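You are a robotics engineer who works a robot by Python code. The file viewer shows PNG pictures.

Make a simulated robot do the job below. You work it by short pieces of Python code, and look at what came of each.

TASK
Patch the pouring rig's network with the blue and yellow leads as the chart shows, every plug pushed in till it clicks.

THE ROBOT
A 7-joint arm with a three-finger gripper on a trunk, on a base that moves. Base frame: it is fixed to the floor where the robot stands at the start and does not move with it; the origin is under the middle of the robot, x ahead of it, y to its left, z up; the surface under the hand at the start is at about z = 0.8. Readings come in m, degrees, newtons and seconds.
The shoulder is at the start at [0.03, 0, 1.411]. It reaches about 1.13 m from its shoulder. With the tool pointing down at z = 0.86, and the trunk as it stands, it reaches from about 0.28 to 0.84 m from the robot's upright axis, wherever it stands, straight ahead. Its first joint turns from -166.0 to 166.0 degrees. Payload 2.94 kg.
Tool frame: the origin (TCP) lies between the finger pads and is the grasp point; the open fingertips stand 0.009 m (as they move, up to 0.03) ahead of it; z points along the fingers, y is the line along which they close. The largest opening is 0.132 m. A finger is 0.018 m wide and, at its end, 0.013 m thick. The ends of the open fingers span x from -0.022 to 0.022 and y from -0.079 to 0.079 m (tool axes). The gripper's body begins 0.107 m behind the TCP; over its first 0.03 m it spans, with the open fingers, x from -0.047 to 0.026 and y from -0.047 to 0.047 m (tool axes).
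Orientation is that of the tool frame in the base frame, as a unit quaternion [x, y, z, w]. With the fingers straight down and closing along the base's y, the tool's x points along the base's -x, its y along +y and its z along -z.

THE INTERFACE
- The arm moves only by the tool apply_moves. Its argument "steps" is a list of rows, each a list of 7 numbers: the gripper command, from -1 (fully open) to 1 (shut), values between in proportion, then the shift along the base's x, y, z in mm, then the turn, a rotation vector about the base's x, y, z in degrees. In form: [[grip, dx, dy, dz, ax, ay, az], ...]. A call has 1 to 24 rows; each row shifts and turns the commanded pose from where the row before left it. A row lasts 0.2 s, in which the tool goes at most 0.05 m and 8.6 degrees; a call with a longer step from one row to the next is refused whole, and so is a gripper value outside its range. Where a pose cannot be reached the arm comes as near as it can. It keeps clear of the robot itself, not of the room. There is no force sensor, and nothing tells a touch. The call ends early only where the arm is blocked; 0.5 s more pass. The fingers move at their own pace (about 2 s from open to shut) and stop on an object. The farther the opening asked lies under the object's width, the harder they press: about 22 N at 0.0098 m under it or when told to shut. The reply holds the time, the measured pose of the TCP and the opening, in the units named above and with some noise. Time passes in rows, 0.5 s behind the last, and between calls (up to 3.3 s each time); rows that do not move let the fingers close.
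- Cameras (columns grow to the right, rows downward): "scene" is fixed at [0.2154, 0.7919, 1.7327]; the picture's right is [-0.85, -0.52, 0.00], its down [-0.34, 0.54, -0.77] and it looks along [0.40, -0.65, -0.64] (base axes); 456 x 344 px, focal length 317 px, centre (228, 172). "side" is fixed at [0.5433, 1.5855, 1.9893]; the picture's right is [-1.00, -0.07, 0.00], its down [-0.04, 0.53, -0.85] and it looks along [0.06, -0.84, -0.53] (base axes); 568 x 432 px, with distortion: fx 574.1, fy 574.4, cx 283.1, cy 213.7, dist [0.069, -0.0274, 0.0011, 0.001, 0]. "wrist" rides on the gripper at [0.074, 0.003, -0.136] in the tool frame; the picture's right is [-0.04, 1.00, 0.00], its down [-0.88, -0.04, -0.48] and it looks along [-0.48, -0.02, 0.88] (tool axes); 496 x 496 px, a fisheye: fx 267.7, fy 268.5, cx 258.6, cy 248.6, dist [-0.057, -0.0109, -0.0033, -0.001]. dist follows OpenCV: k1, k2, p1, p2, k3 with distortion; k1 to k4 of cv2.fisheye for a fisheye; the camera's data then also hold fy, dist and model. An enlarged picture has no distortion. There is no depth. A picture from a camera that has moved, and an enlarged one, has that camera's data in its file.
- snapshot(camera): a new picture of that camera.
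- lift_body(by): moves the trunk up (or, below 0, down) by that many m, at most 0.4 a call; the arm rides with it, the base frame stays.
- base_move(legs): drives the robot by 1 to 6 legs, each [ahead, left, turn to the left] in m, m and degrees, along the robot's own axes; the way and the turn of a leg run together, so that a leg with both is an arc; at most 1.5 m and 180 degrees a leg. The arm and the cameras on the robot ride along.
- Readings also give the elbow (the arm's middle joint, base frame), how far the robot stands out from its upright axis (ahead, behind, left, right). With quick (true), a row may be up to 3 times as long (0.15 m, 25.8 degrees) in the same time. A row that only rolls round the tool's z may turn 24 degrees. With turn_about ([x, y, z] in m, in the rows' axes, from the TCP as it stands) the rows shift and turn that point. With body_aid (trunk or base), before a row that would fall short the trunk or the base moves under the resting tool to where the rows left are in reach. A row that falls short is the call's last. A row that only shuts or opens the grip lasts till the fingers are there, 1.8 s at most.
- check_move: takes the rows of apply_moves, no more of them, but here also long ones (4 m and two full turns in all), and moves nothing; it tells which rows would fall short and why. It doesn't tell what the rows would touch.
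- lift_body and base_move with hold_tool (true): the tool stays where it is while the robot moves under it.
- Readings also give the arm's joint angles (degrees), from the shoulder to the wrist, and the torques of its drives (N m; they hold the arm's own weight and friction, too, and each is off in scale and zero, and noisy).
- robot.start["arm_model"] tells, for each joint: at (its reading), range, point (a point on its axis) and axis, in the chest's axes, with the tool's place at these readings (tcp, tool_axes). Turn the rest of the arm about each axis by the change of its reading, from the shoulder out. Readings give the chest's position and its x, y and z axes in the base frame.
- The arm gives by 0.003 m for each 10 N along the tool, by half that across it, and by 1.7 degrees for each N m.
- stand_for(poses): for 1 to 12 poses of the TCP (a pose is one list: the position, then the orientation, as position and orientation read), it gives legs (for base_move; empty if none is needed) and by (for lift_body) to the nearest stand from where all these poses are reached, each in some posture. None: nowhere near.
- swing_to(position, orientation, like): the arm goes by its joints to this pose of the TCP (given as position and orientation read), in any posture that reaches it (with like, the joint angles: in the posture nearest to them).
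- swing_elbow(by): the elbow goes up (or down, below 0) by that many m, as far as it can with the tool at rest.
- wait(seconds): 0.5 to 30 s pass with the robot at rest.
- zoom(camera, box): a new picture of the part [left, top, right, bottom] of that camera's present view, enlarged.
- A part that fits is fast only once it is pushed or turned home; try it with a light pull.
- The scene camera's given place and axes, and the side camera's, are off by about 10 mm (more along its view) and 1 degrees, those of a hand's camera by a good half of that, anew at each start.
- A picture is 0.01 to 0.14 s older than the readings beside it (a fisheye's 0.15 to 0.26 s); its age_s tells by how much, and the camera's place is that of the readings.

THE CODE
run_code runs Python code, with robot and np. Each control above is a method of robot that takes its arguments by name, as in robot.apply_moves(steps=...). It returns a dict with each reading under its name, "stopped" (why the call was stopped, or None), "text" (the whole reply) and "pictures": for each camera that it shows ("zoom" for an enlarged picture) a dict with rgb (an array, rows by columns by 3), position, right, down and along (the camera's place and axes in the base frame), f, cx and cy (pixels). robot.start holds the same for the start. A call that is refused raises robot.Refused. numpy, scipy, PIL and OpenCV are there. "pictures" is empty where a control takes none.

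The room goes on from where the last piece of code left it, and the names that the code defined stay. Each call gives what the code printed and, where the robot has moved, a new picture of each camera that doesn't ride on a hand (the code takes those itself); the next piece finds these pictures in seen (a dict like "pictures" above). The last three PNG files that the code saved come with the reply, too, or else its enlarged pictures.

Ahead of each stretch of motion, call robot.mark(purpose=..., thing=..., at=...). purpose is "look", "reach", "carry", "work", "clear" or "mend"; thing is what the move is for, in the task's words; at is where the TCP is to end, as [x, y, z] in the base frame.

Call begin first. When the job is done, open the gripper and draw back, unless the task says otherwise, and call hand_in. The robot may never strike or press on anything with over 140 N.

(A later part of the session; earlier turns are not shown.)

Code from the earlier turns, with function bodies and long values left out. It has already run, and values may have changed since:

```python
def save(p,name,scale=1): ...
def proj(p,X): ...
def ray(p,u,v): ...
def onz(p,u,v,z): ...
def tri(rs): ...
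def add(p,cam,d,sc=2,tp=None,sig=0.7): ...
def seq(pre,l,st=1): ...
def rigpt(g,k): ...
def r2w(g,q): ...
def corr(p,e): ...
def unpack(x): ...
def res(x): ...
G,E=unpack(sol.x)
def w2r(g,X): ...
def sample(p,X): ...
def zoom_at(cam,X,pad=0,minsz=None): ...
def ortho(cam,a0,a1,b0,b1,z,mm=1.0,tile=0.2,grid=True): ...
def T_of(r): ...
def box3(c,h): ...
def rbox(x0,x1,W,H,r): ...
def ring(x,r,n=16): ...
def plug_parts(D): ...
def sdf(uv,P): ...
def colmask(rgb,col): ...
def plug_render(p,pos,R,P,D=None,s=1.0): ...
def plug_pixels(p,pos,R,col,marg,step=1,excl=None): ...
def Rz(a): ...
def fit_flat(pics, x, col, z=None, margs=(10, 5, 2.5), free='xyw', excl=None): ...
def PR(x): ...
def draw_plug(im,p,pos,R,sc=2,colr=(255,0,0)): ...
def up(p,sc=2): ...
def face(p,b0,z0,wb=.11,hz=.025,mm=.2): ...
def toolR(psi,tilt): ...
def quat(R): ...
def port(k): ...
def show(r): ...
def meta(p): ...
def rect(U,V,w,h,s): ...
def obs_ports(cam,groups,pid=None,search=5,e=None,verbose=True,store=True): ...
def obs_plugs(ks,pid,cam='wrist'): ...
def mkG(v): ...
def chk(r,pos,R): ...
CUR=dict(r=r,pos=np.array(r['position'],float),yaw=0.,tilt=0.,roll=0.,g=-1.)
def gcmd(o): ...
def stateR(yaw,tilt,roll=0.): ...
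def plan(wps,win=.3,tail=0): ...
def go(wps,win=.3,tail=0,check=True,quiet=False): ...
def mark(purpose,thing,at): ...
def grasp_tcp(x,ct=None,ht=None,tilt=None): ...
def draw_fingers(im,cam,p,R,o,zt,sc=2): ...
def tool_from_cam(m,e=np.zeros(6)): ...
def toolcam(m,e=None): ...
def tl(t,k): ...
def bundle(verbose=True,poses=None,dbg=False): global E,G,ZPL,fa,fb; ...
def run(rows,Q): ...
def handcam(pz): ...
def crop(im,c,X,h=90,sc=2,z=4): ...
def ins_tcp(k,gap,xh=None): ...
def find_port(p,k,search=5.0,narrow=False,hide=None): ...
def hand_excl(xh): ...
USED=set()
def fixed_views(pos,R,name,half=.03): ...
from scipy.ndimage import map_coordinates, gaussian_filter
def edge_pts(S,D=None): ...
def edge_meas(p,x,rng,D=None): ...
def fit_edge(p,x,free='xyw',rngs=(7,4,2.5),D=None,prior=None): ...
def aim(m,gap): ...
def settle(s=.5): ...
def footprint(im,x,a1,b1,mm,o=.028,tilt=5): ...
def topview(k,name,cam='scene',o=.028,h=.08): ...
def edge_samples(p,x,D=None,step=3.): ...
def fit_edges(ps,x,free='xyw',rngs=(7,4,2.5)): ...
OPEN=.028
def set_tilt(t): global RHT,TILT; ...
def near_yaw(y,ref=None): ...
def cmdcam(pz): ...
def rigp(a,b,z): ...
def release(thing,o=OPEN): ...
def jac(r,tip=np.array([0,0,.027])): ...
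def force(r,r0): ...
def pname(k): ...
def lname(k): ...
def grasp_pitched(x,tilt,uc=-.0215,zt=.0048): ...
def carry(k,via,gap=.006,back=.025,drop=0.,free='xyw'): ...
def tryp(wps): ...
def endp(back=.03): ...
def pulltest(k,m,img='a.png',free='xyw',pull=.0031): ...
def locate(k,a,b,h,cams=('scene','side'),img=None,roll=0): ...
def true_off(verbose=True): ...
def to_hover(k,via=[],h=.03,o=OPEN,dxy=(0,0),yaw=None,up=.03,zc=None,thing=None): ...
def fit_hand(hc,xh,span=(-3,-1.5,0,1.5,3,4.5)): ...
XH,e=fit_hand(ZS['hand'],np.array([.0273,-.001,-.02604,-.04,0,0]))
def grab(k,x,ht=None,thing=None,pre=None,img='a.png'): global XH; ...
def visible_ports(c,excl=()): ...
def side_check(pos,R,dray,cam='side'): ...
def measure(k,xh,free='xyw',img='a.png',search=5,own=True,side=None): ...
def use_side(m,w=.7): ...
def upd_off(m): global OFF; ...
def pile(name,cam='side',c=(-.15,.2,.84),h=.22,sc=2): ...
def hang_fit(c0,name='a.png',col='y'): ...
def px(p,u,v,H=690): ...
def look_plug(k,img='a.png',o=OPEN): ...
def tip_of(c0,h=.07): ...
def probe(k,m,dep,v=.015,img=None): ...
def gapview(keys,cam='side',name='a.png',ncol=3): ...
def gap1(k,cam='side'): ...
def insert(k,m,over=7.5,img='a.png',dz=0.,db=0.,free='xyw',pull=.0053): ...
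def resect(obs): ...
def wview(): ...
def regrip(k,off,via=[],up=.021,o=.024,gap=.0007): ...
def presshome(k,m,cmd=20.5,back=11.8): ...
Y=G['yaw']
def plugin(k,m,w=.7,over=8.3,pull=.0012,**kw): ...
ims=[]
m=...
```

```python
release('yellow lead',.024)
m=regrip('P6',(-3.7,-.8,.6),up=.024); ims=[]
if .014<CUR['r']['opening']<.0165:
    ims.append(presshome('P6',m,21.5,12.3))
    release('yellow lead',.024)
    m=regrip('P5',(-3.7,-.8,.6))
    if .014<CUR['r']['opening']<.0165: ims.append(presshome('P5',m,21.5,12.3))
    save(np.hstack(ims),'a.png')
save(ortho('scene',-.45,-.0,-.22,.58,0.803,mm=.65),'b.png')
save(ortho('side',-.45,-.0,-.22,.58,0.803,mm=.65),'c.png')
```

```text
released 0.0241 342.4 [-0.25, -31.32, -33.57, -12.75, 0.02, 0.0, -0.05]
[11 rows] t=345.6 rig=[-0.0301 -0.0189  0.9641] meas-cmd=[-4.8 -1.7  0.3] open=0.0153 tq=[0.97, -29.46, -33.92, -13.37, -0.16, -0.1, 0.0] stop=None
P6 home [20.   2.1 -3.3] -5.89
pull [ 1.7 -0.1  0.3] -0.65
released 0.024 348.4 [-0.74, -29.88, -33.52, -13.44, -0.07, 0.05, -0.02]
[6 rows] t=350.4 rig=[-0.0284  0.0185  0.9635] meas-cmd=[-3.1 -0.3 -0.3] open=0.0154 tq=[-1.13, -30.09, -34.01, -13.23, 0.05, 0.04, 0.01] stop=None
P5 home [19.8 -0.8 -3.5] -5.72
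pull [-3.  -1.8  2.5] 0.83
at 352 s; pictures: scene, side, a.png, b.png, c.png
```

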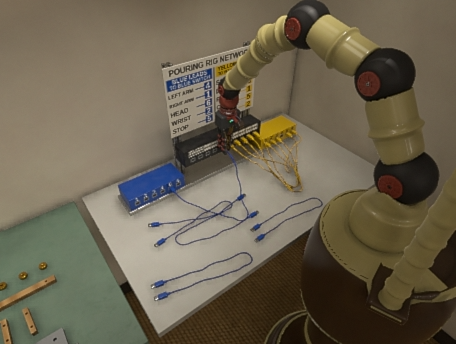

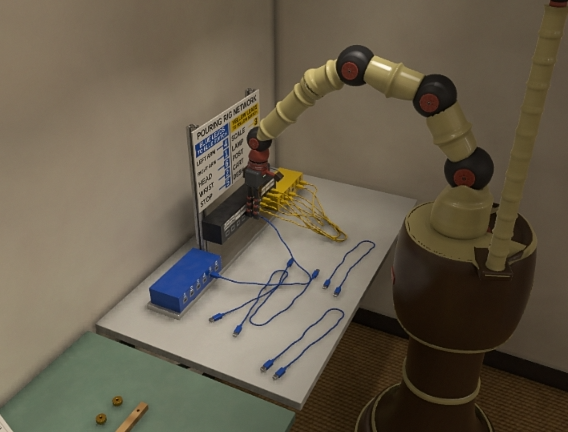

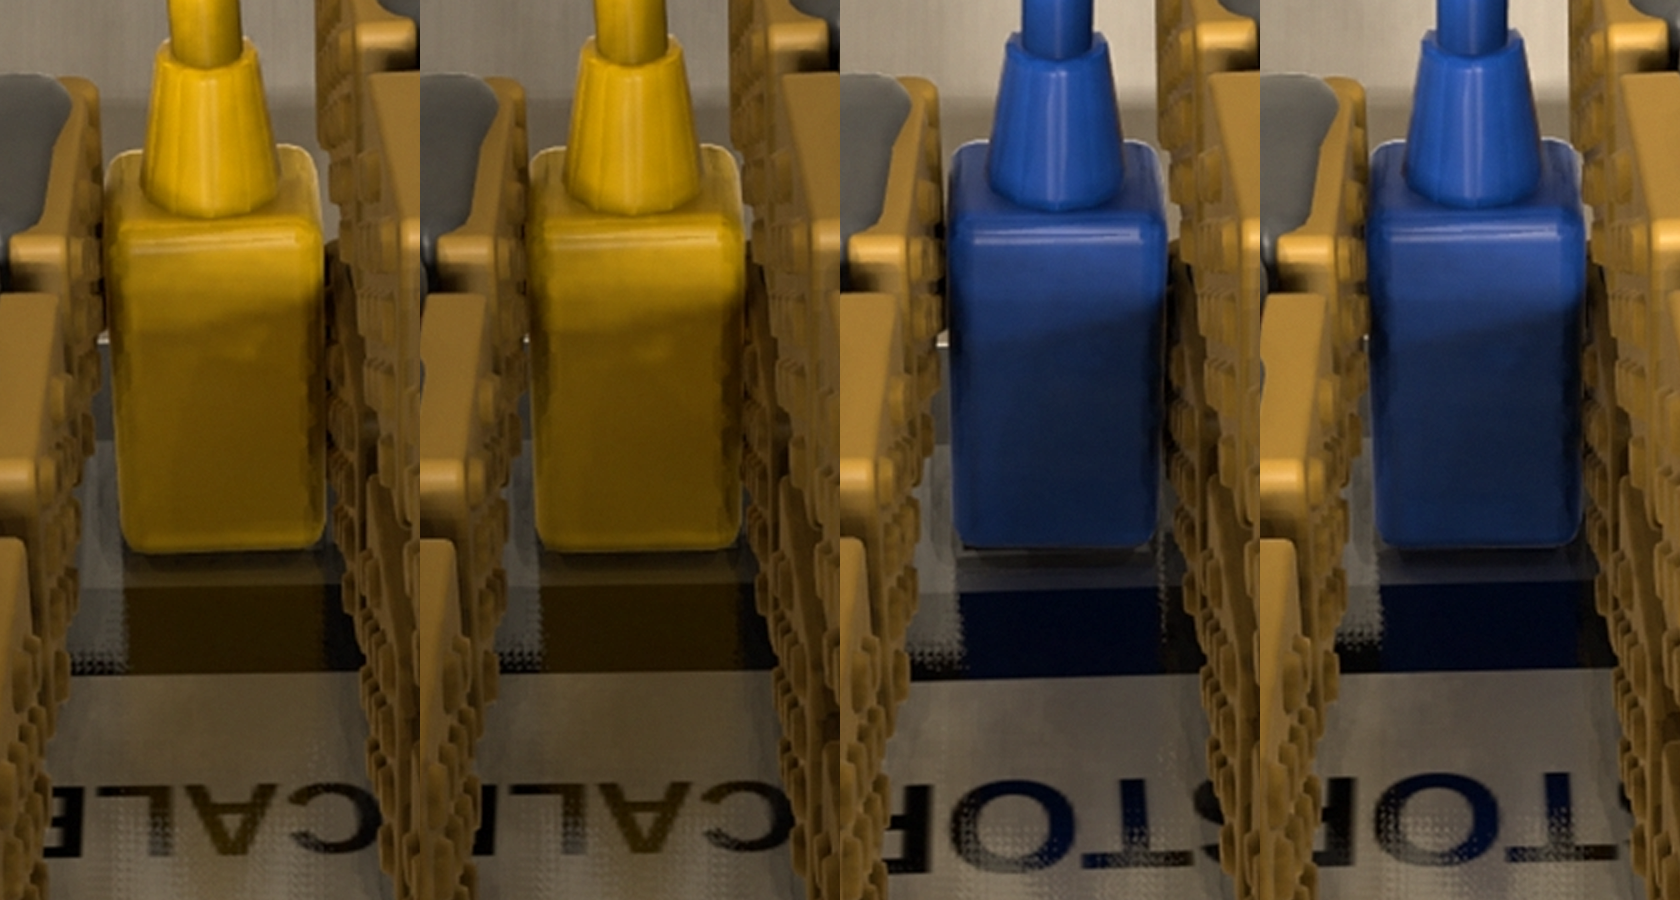

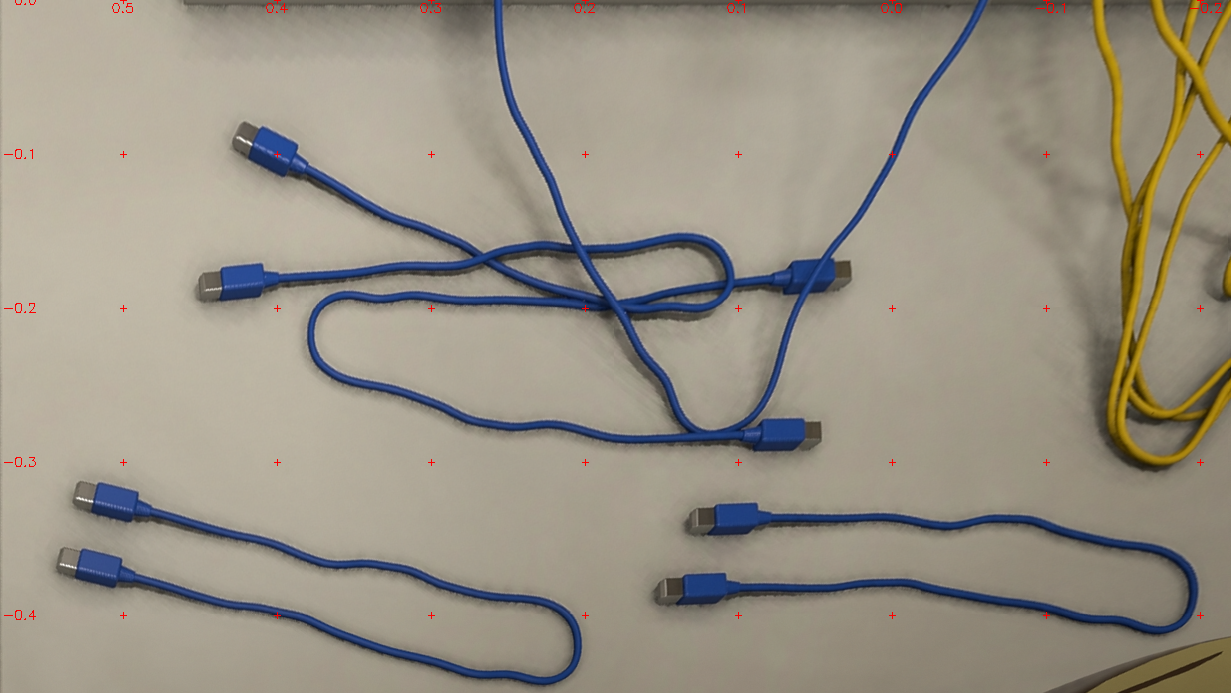

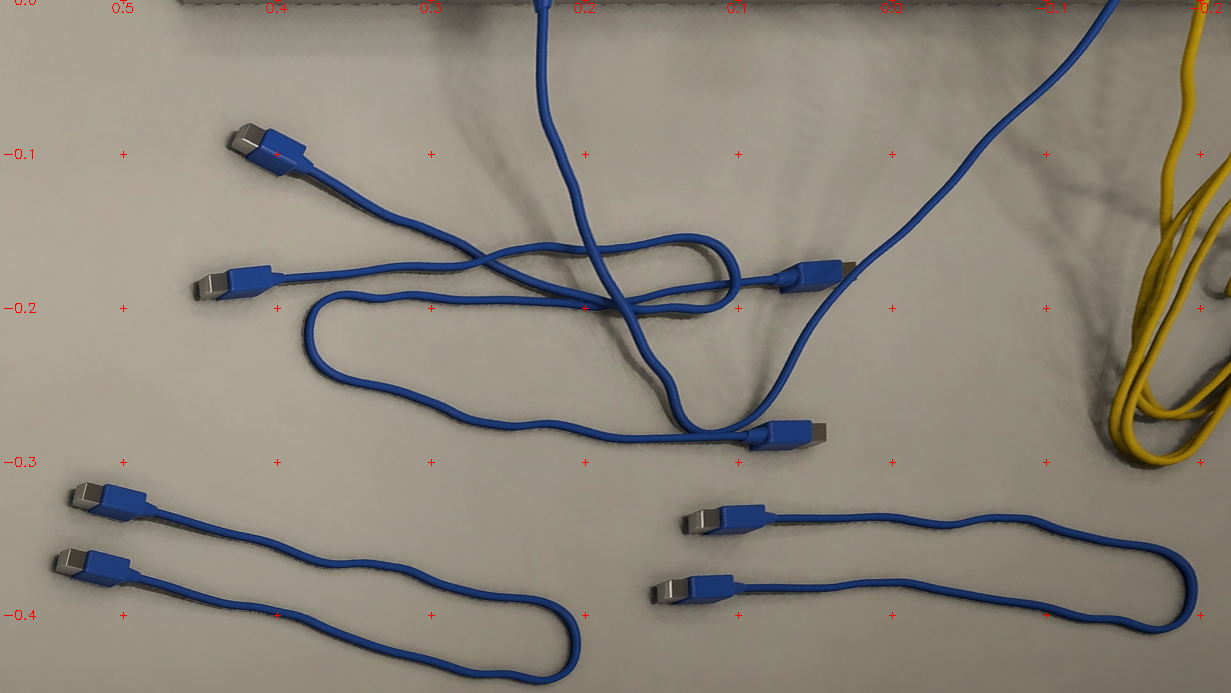

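```python
im=locate('1b',-.095,.42,62,img='b.png')
release('blue lead',.024)
to_hover('1b',via=[dict(pos=rigp(-.095,.09,1.0),g=gcmd(OPEN))],zc=.93,up=.03)
x1=look_plug('1b')
```

```text
1b [-0.0937  0.4157  0.805 ] hd 62.8 col 0.10 edge 0.80 | free dz -0.1 p -0.8 r -0.2 e 0.81
released 0.0239 353.4 [-0.99, -30.22, -33.8, -12.09, -0.07, 0.01, 0.0]
[16 rows] t=357.8 rig=[-0.1042  0.3911  0.8625] meas-cmd(a,b,z)=[-1.8 -1.6  3. ] rot=[-0.18 -0.04  0.  ] open=0.0278 j=[-9.5, 46.5, 32.5, 61.4, 4.2, 35.2, -35.1] tq=[-0.84, -32.44, -33.38, -12.2, 0.08, 0.28, 0.02]
1b shift in plug axes [-2.04  2.85  0.  ] dyaw -0.07 e 0.56 mono dz -4.39
at 358 s; pictures: scene, side, b.png, a.png
```

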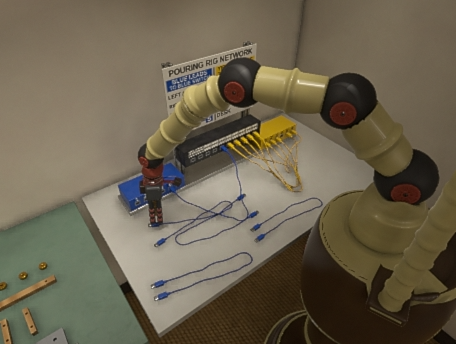

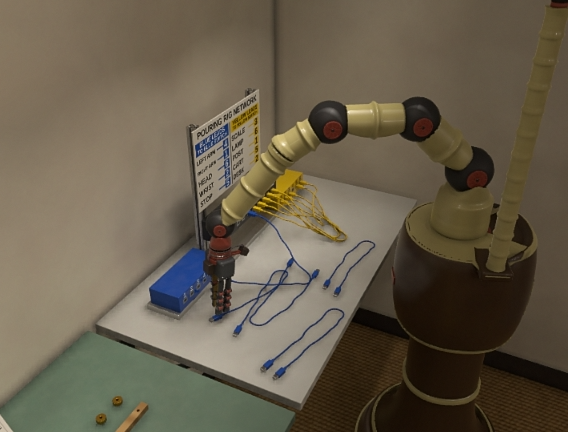

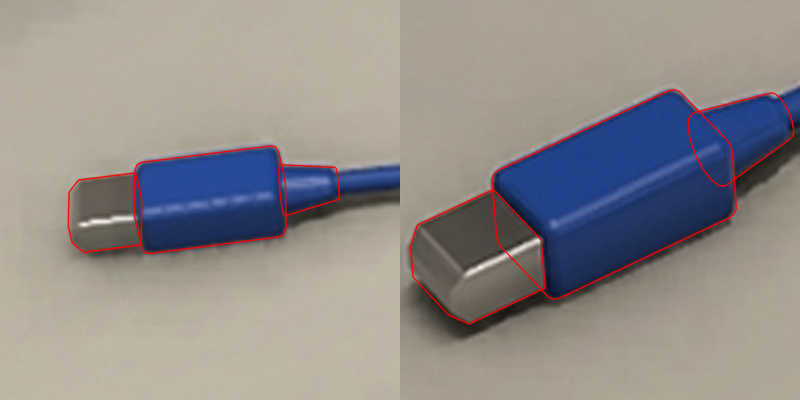

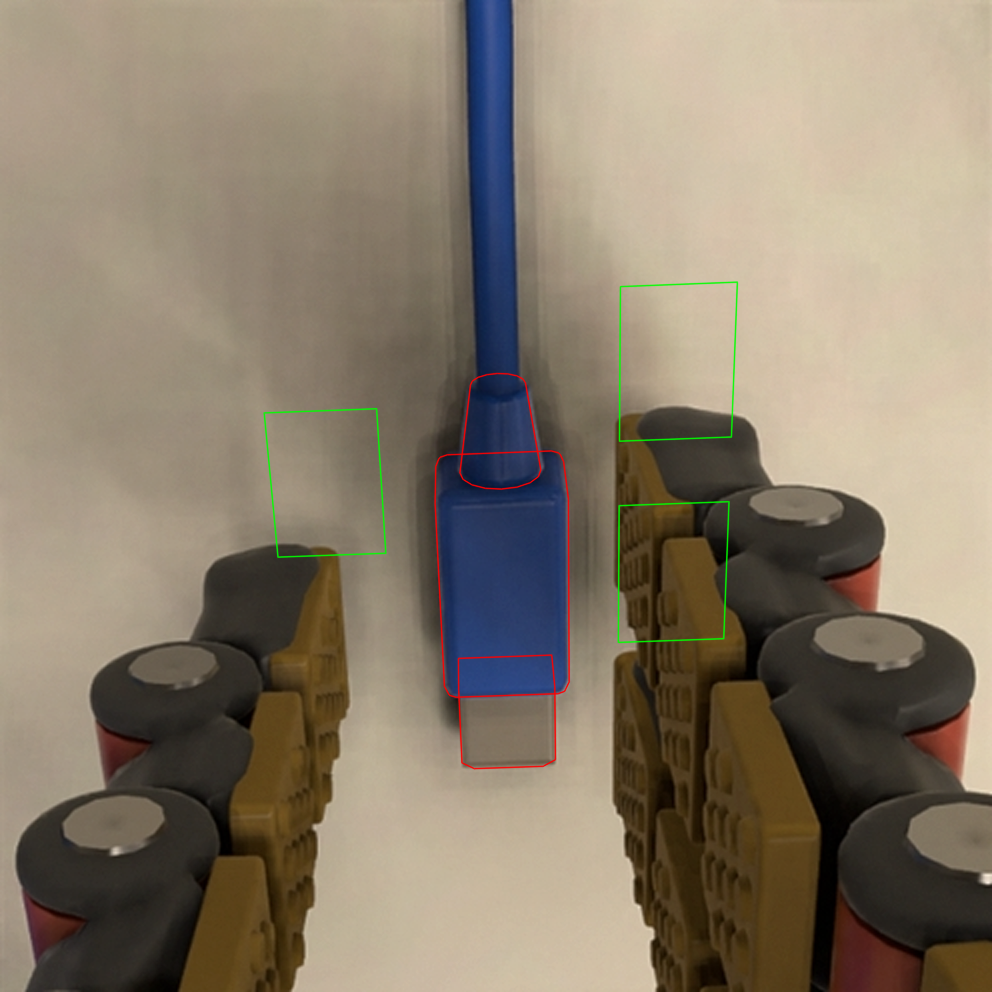

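```python
OFF=Rz(G['yaw'])@np.array([-.003,-.0005,.0026]); x1=look_plug('1b',img='c.png')
ok=grab('1b',x1,img='c.png'); print(ok,XH,CUR['r']['opening'])
if .0138<CUR['r']['opening']<.0163:
    q=w2r(G,CUR['pos'])
    m=carry('B1',[dict(pos=rigp(q[0],q[1],q[2]+.02),v=.1),dict(pos=rigp(-.085,.415,.875),yaw='end',v=.15)],back=.018)
```

```text
1b shift in plug axes [-0.35  2.54  0.  ] dyaw -0.03 e 0.67 mono dz -3.19
[5 rows] t=360.2 rig=[-0.1085  0.3916  0.8307] meas-cmd=[-2.9 -1.2  2.3] open=0.0152 tq=[-0.7, -33.12, -32.65, -11.9, -0.05, -0.07, 0.07] stop=None
start [ 27.29  -0.3  -26.04] fit [ 26.77  -0.46 -26.04] -1.04 0.84 | mono [ 26.42  -0.46 -25.56] 0.84 | +pitch [ 26.48  -0.46 -25.64] -0.3
True [ 0.0266 -0.0005 -0.0258 -0.0181  0.      0.    ] 0.0152
[13 rows] t=363.1 rig=[-0.0436  0.4189  0.872 ] meas-cmd(a,b,z)=[-1.2 -1.9  0.4] rot=[-0.1   0.33  0.23] open=0.0152 j=[-10.6, 56.3, 24.8, 50.2, -3.6, 44.3, 33.6] tq=[-1.22, -36.49, -35.15, -13.52, -0.07, 0.03, 0.04]
B1: ports ['B3', 'B4', 'B6', 'B1'] res 0.9 own [-0.12 -0.23] q0.30 | in hand [ 26.66  -0.35 -25.8 ] [-1.  0.  0.] e0.61
  nose-port(a,b,z) [-3.95 -0.55 -1.73] ypr [ 0.31  0.22 -0.09] true-cmd [-0.9 -1.3  1. ]
  side view: along the ray 0.4 mm (contrast 1.13) -> [ 0.26  0.   -0.31]
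at 364 s; pictures: scene, side, c.png, b.png, a.png
```

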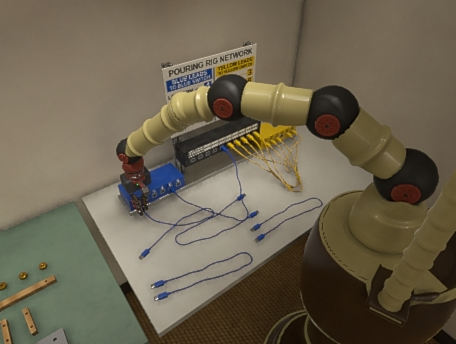

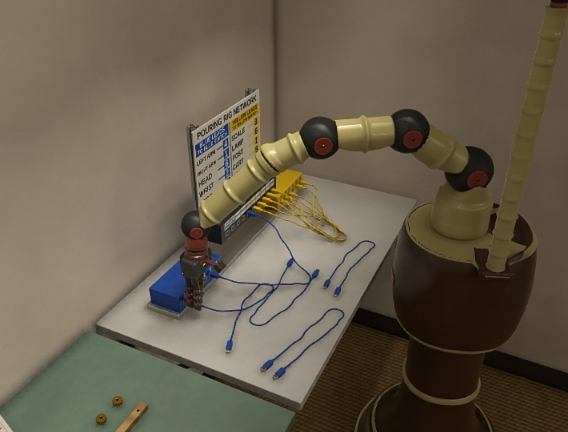

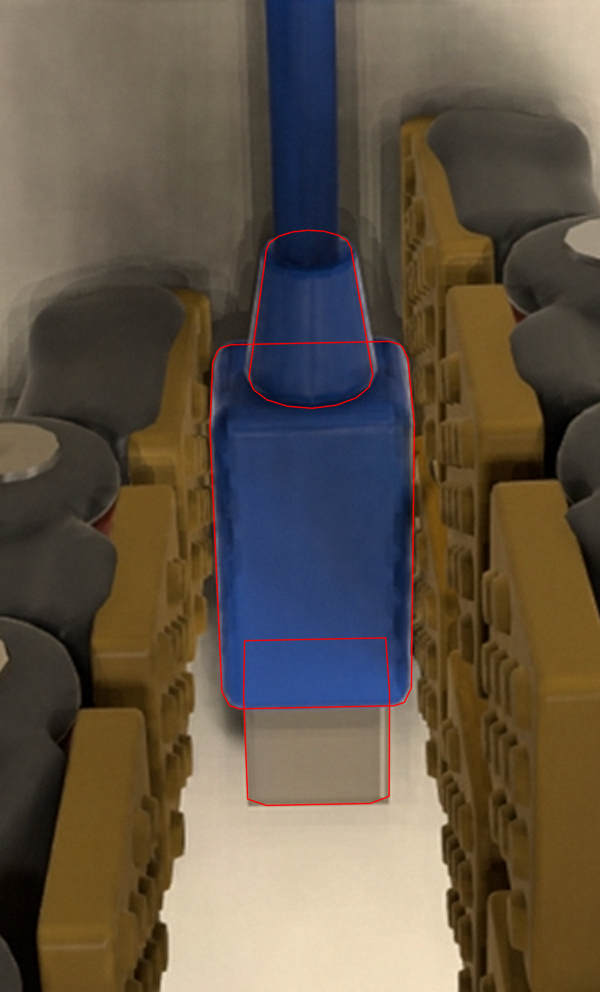

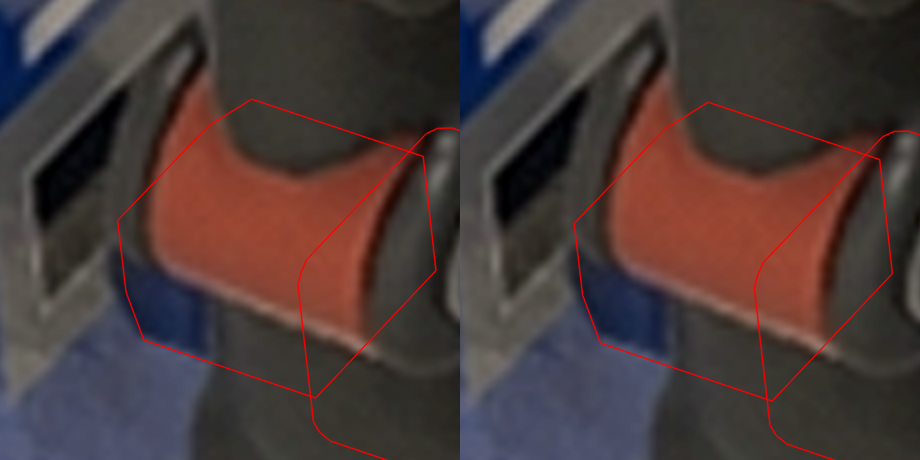

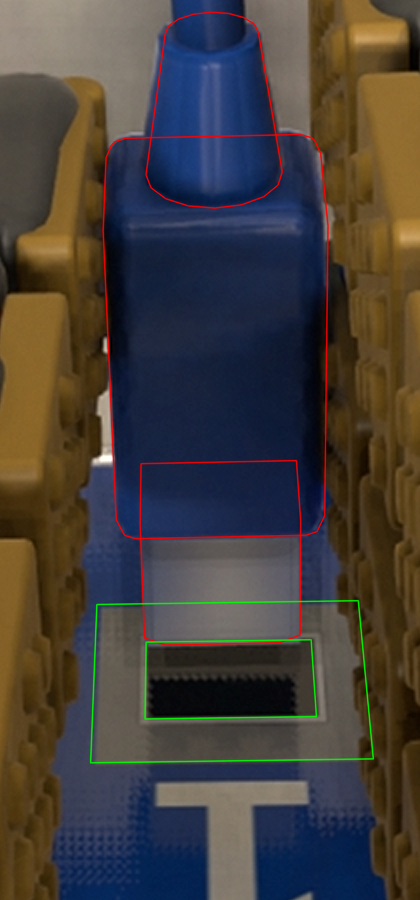

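```python
q=plugin('B1',m,w=.5)
save(ortho('scene',-.45,.0,-.22,.58,0.803,mm=.65),'b.png')
```

```text
entering [ 3.9  0.6 -1. ]
home [19.6  1.6 -3.4] -4.99
cmd 11.6 F [-0.1 -1.4 -1.4] [-3.3 -1.7  1. ] j6 0.33 1.07 nose [13.29 -0.25 -1.09] ypr [-0.97  0.14  0.21] inhand 27.02 open 0.0152
at 367 s; pictures: scene, side, a.png, b.png
```

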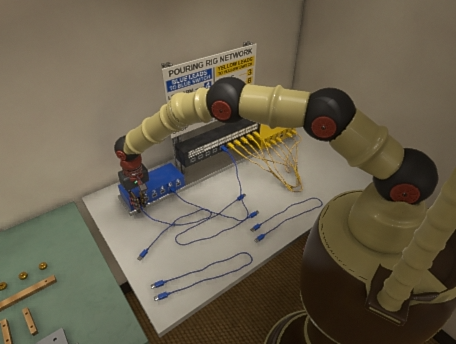

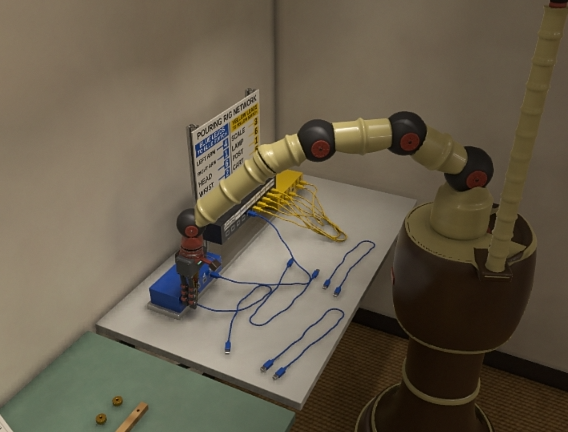

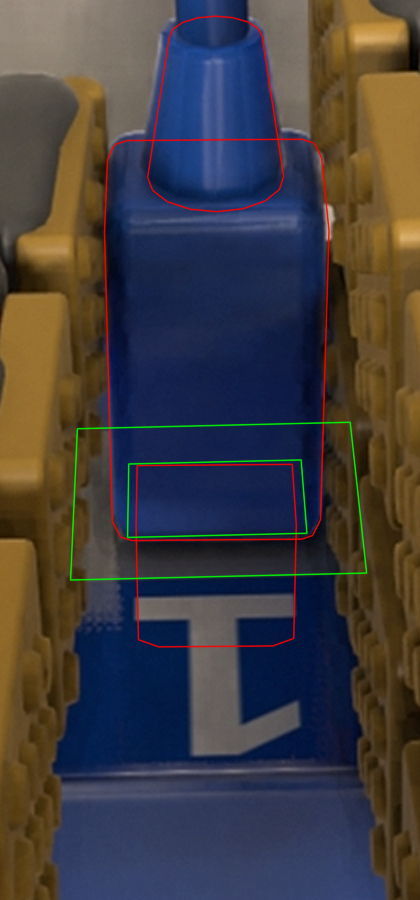

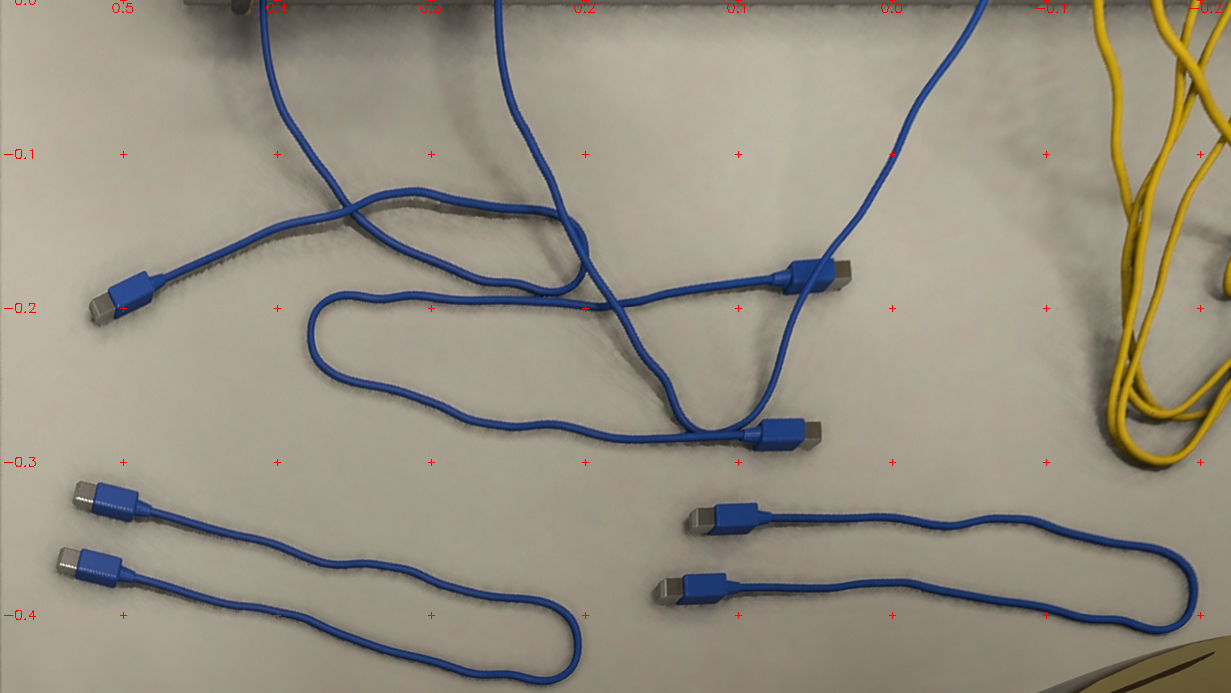

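```python
im=locate('1a',-.198,.507,115,img='b.png')
release('blue lead',.026)
OFF=Rz(G['yaw'])@np.array([-.003,-.001,.0026])
to_hover('1a',via=[],zc=.895,up=.028)
x1=look_plug('1a')
```

```text
1a [-0.1993  0.5088  0.805 ] hd 115.7 col 0.11 edge 0.81 | free dz 0.1 p -0.5 r 3.3 e 0.84
released 0.0261 368.2 [-0.44, -36.14, -35.03, -13.63, -0.15, -0.07, 0.0]
[19 rows] t=372.5 rig=[-0.1887  0.4836  0.8603] meas-cmd(a,b,z)=[-4.3 -1.5  1.9] rot=[-0.47 -0.06  0.29] open=0.028 j=[-18.8, 47.1, 32.1, 60.9, 7.2, 38.8, -81.0] tq=[-0.29, -32.31, -32.87, -12.25, 0.17, 0.21, 0.0]
1a shift in plug axes [1.03 0.92 0.  ] dyaw -0.23 e 0.57 mono dz -2.49
at 373 s; pictures: scene, side, b.png, a.png
```

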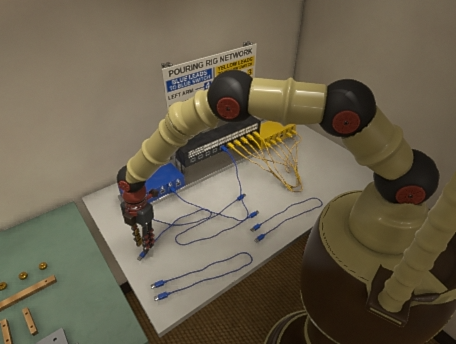

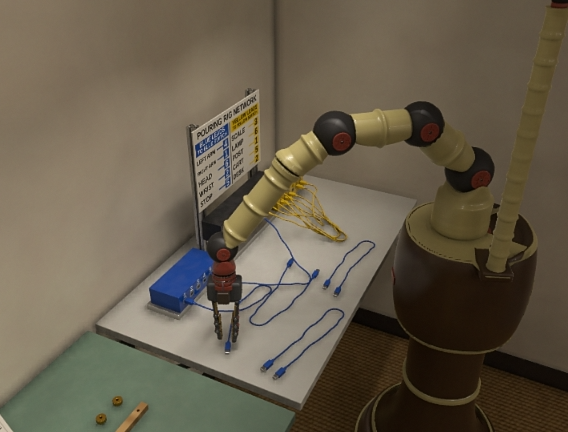

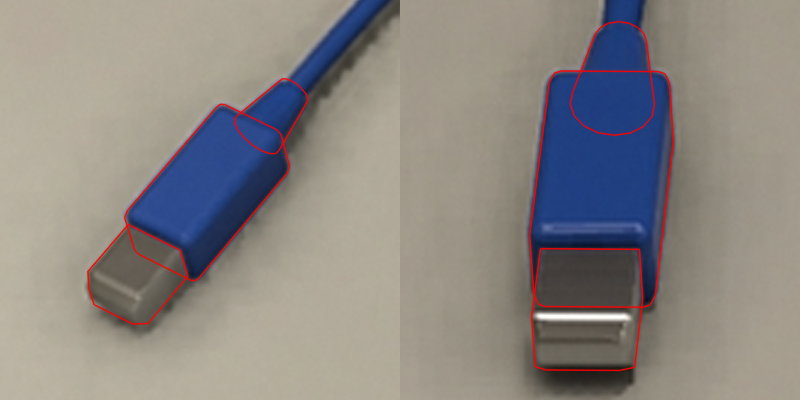

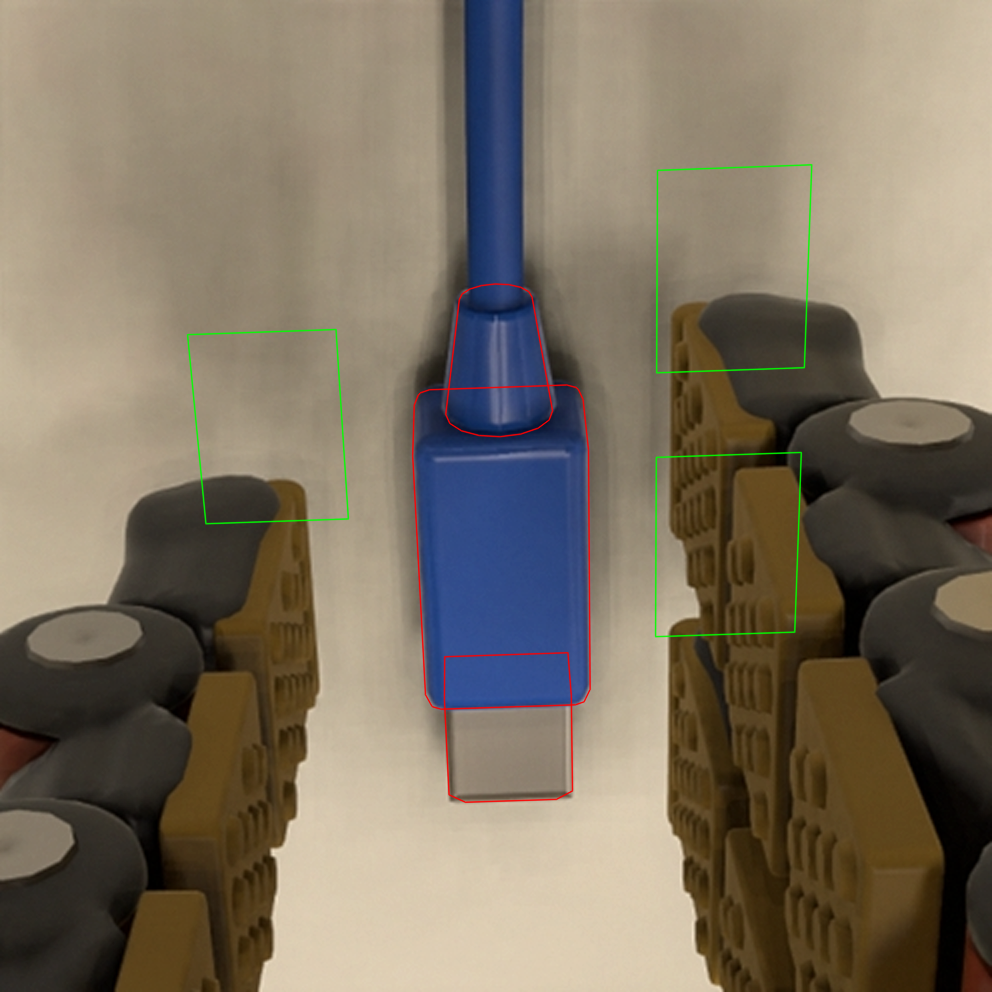

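```python
ok=grab('1a',x1,img='c.png'); print(ok,XH,CUR['r']['opening'])
if .0138<CUR['r']['opening']<.0163:
    q=w2r(G,CUR['pos']); Y=G['yaw']; OFF=Rz(Y)@np.array([-.003,-.0008,.0013])
    m=carry('P2',[dict(pos=rigp(q[0],q[1],q[2]+.03),v=.1),dict(pos=rigp(-.23,.46,1.02),yaw=Y+np.radians(100),v=.22),dict(pos=rigp(-.25,.31,1.11),yaw=Y+np.radians(60),v=.22),dict(pos=rigp(-.13,.135,1.0),yaw='end',v=.22)],back=.02,drop=.004)
    save(ortho('scene',-.45,.0,-.22,.58,0.803,mm=.65),'c.png')
```

```text
[5 rows] t=375.2 rig=[-0.1899  0.4835  0.8295] meas-cmd=[-4.  -2.1  1.1] open=0.0151 tq=[-0.49, -33.68, -32.8, -11.74, 0.35, 0.23, -0.1] stop=None
start [ 27.29  -0.3  -26.04] fit [ 27.41  -0.37 -26.04] -0.84 0.67 | mono [ 27.    -0.39 -25.51] 0.68 | +pitch [ 27.24  -0.39 -25.81] -0.4
True [ 0.0272 -0.0004 -0.0258 -0.0147  0.      0.    ] 0.0151
[24 rows] t=380.8 rig=[-0.0452  0.1241  0.9638] meas-cmd(a,b,z)=[-2.2 -2.8  1. ] rot=[-0.07  0.21  0.18] open=0.0151 j=[11.9, 30.6, 35.1, 72.5, -1.2, 36.7, 9.6] tq=[-0.35, -29.05, -33.06, -11.74, 0.01, 0.05, 0.02]
P2: ports ['P4', 'B2', 'B3', 'B4', 'B6', 'P2'] res 1.8 own [-0.05 -0.41] q0.47 | in hand [ 27.2   -0.29 -25.78] [-1.  0.  0.] e0.60
  nose-port(a,b,z) [-6.17 -1.03  1.29] ypr [ 0.08  0.15 -0.03] true-cmd [-3.1 -2.   2.7]
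  side view: along the ray 0.2 mm (contrast 1.32) -> [ 0.13  0.   -0.15]
at 381 s; pictures: scene, side, b.png, a.png, c.png
```

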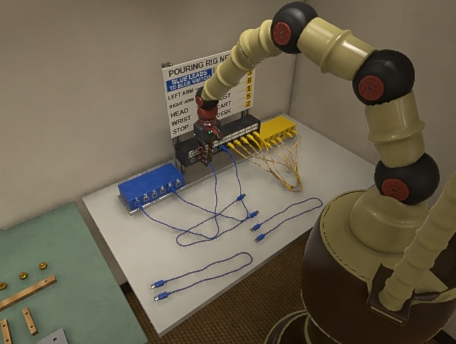

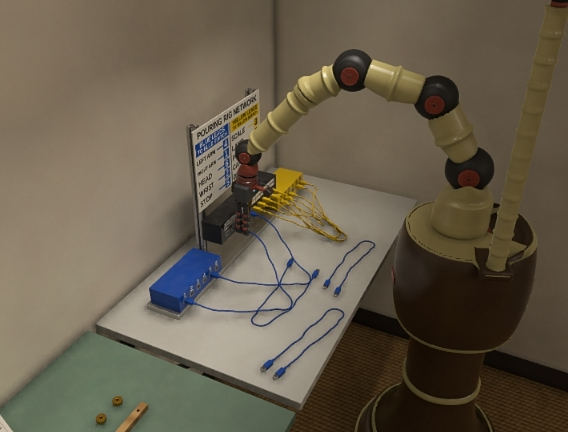

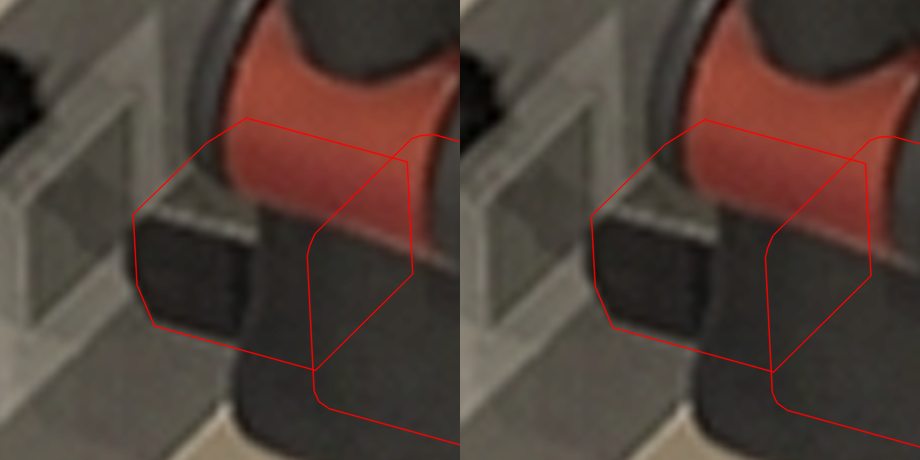

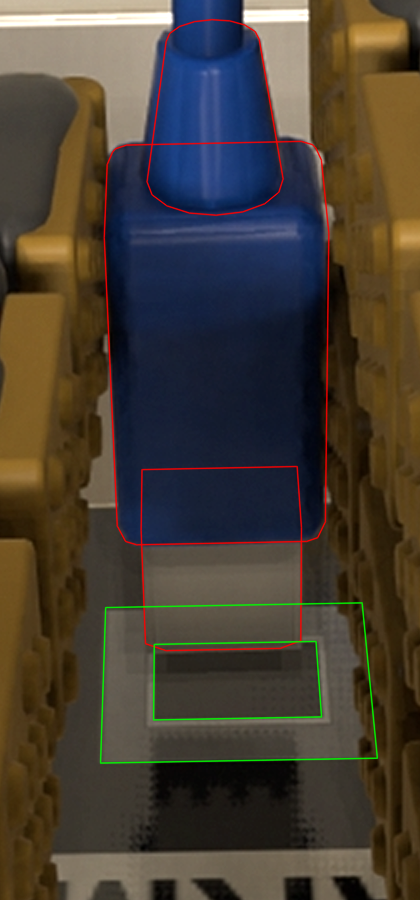

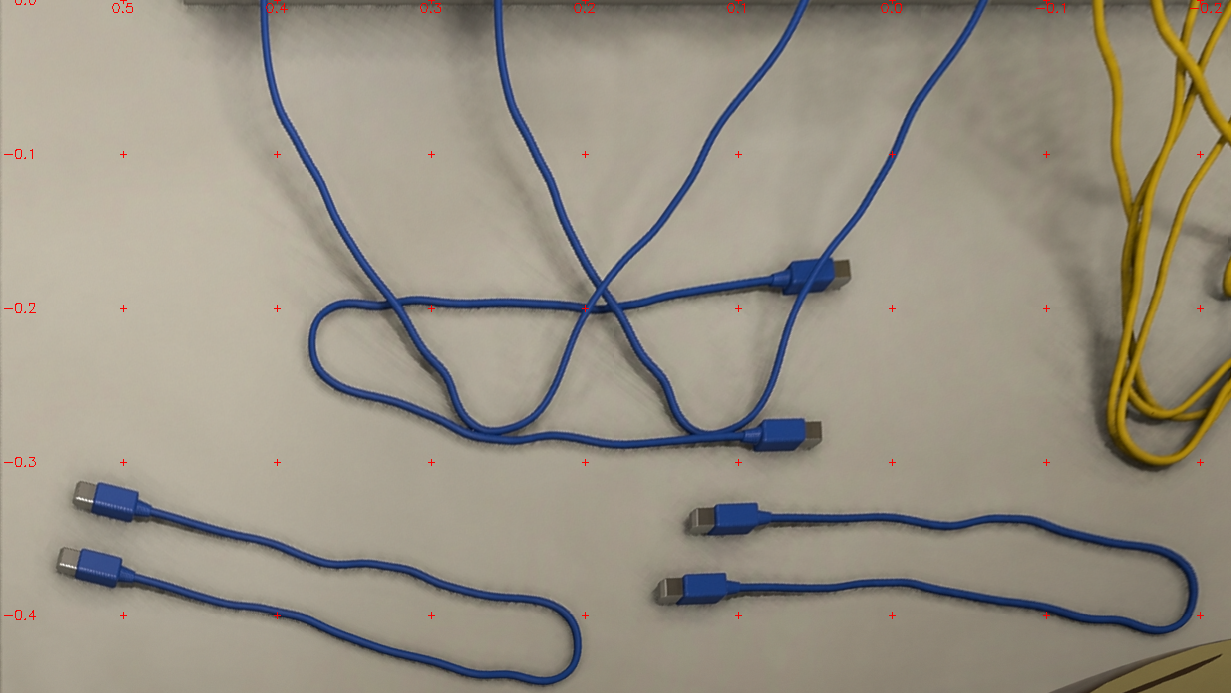

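```python
q=plugin('P2',m,w=1.)
im=np.vstack([locate('4a',-.178,.04,-85),locate('4b',-.283,.058,-89)]); save(im,'b.png')
pile('c.png','side',c=(-.2,.2,.83),h=.17)
```

```text
entering [ 3.6 -0.1 -0.9]
home [18.8 -0.9 -3.3] -5.23
cmd 11.6 F [-0.8 -1.   3.6] [-2.8 -2.5  3.9] j6 0.23 0.86 nose [13.01  0.45 -0.68] ypr [0.01 0.24 0.03] inhand 27.50 open 0.0151
4a [-0.1796  0.0427  0.805 ] hd -84.5 col 0.19 edge 0.84 | free dz -0.3 p -0.0 r -3.1 e 0.84
4b [-0.2837  0.0615  0.805 ] hd -88.7 col 0.13 edge 0.88 | free dz -0.1 p 0.5 r -2.5 e 0.90
at 385 s; pictures: scene, side, a.png, b.png, c.png
```

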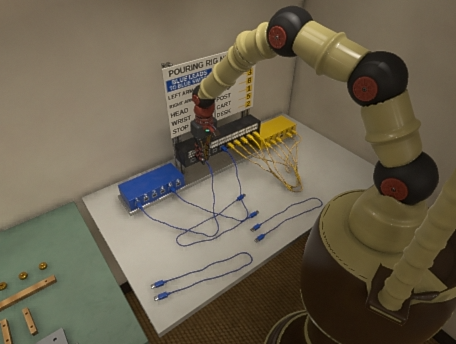

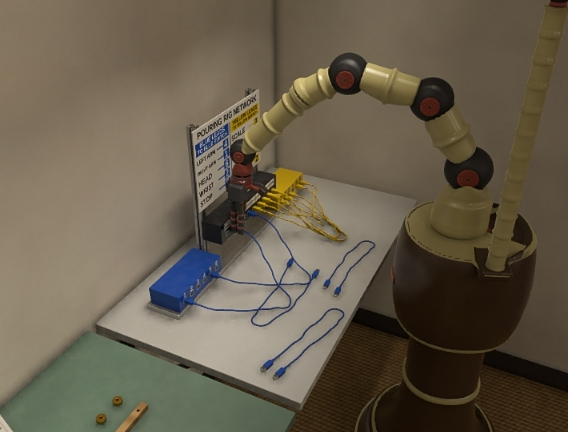

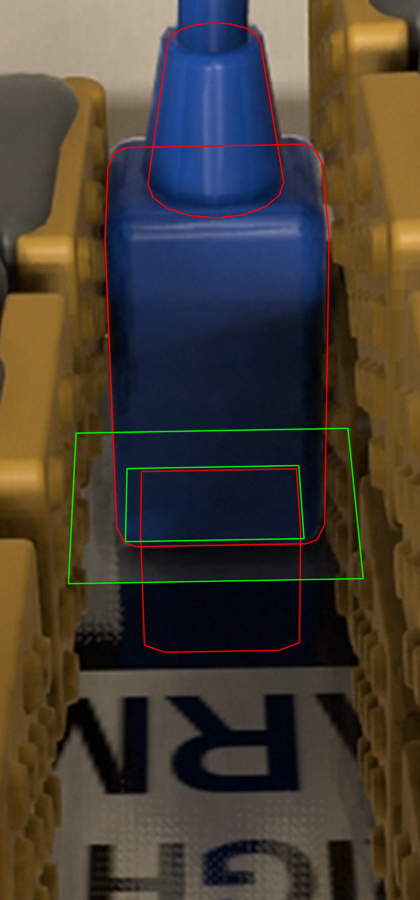

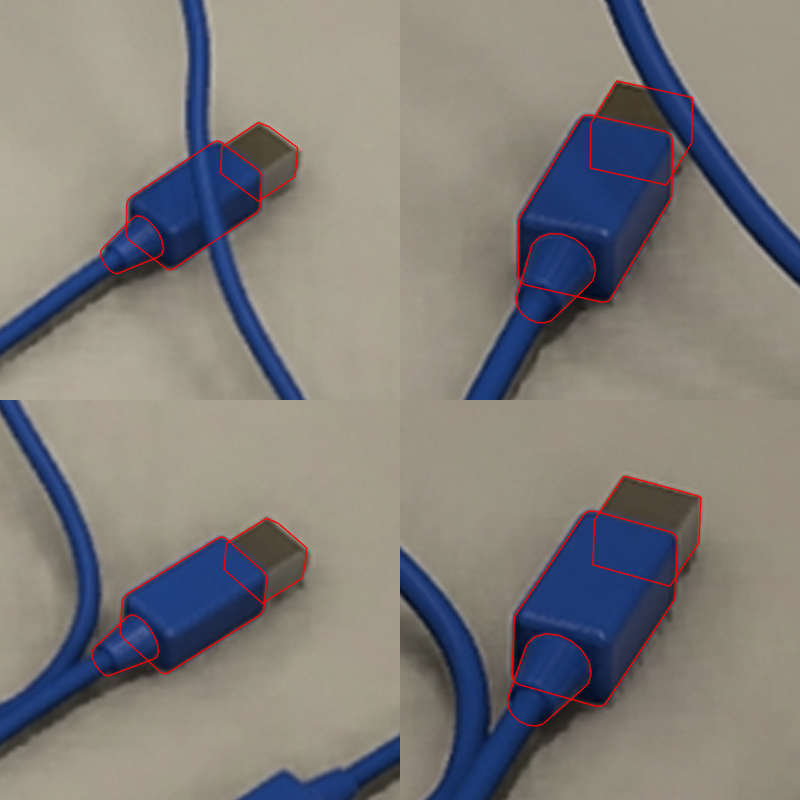

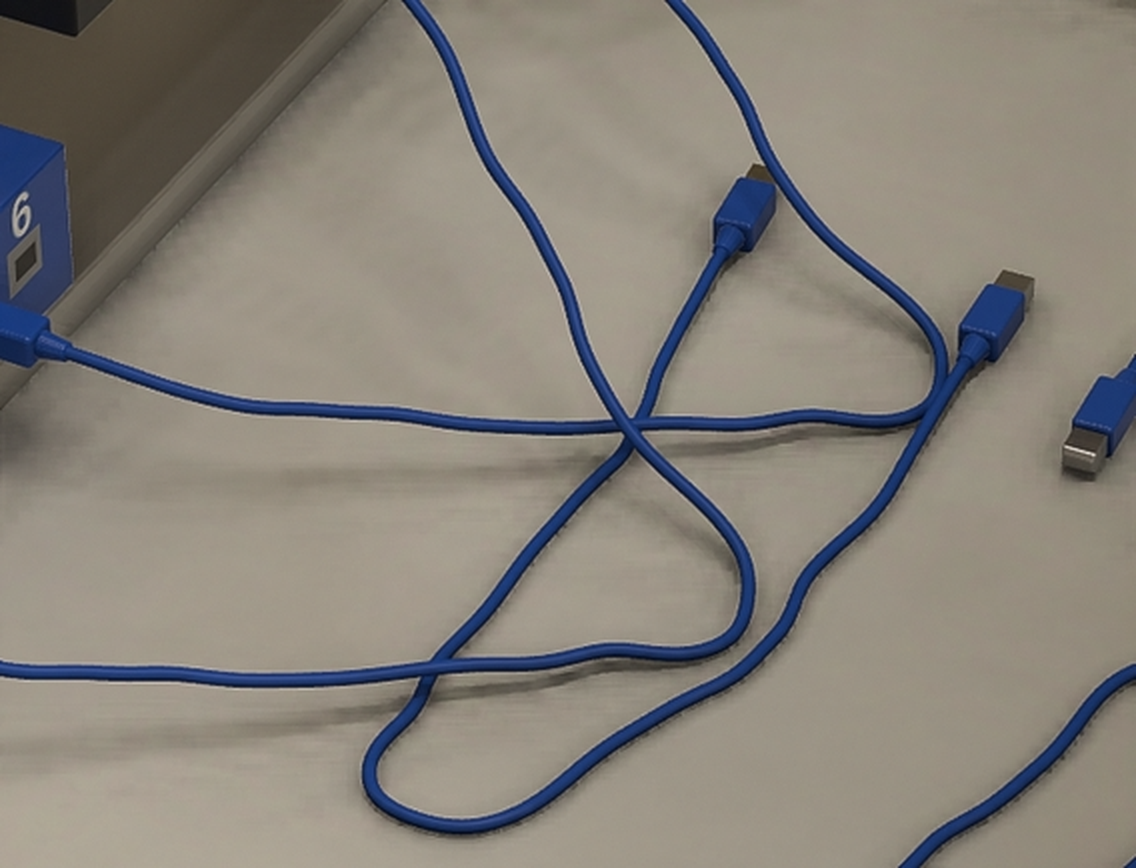

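```python
def cords3d(a0,a1,b0,b1,z0=.812,z1=.93,name='a.png',mm=.25,col='b'):
    A=np.arange(a1,a0,-.001);B=np.arange(b1,b0,-.001);Zs=np.arange(z0,z1,.001)
    X=r2w(G,np.stack(np.meshgrid(A,B,Zs,indexing='ij'),-1)); S=1
    for cam in('scene','side'):
        p=corr(zoom_at(cam,X[[0,0,-1,-1,0,0,-1,-1],[0,-1,0,-1,0,-1,0,-1],[0,0,0,0,-1,-1,-1,-1]],pad=3),E[cam]); M=gaussian_filter((colmask(p['rgb'],col)>.6).astype(float),1.2)
        uv=proj(p,X.reshape(-1,3)); S=S*map_coordinates(M,[uv[:,1]-.5,uv[:,0]-.5],order=1).reshape(X.shape[:3])
    return A,B,Zs,S
A,B,Zs,S=cords3d(-.27,-.08,.0,.22)
from scipy.ndimage import label
for i in range(0,len(A),20):
    L,n=label(S[i]>.55); o=[]
    for j in range(1,n+1):
        ii,kk=np.nonzero(L==j); o.append((round(B[ii].mean(),3),round(Zs[kk].mean(),3),len(ii)))
    print(round(A[i],3),[(float(a),float(b),c) for a,b,c in o])
save(topview('4a',None),'a.png')
```

```text
-0.08 [(0.131, 0.925, 34), (0.02, 0.925, 34)]
-0.1 [(0.138, 0.914, 41), (0.029, 0.923, 1), (0.024, 0.915, 40)]
-0.12 [(0.151, 0.9, 40), (0.031, 0.903, 44)]
-0.14 [(0.166, 0.883, 29), (0.044, 0.887, 39)]
-0.16 [(0.217, 0.817, 25), (0.173, 0.868, 38), (0.048, 0.871, 34)]
-0.18 [(0.215, 0.824, 1), (0.207, 0.817, 34), (0.188, 0.852, 43), (0.059, 0.815, 148), (0.057, 0.855, 36)]
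-0.2 [(0.197, 0.818, 73), (0.204, 0.837, 30), (0.086, 0.831, 360), (0.066, 0.832, 157)]
-0.22 [(0.215, 0.828, 63), (0.214, 0.844, 89), (0.202, 0.829, 29), (0.186, 0.82, 1), (0.181, 0.815, 27), (0.099, 0.853, 111), (0.079, 0.827, 30)]
-0.24 [(0.217, 0.816, 27), (0.174, 0.818, 1), (0.169, 0.814, 19), (0.136, 0.879, 25), (0.082, 0.817, 29)]
-0.26 [(0.169, 0.901, 22), (0.153, 0.812, 3), (0.087, 0.813, 6)]
at 385 s; pictures: a.png
```

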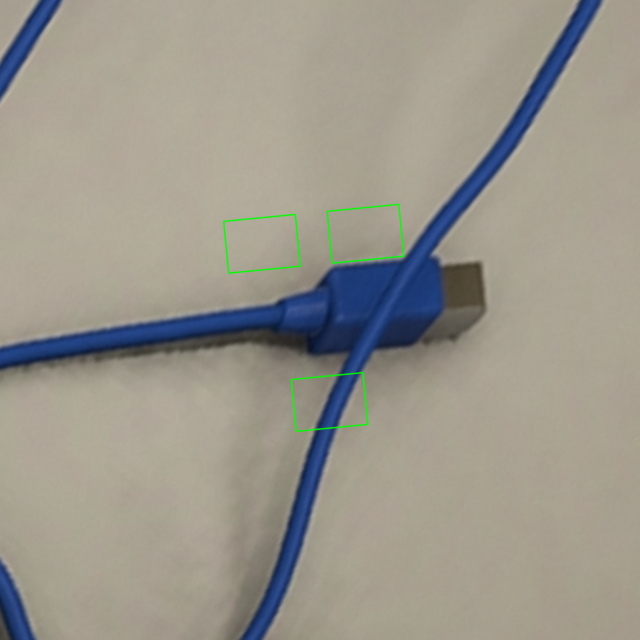

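```python
release('blue lead',.025)
OFF=Rz(G['yaw'])@np.array([-.0035,-.0008,.002])
to_hover('4a',via=[dict(pos=rigp(-.13,.105,1.0),yaw=G['yaw']-np.radians(45))],zc=.94,up=.028,o=.027,dxy=(-.02,0),h=.025)
x1=look_plug('4a',o=.027)
```

```text
released 0.0247 385.9 [-0.66, -30.89, -34.22, -12.64, -0.1, -0.08, 0.07]
[17 rows] t=389.6 rig=[-0.1839  0.0886  0.8584] meas-cmd(a,b,z)=[-3.2 -2.   4.4] rot=[-0.2   0.17  0.29] open=0.0268 j=[10.9, 26.0, 48.3, 82.4, -12.5, 24.1, 106.5] tq=[-1.19, -25.11, -28.98, -8.36, -0.15, 0.18, 0.02]
4a shift in plug axes [-1.56 -1.24  0.  ] dyaw -0.82 e 0.47 mono dz -3.75
at 390 s; pictures: scene, side, a.png
```

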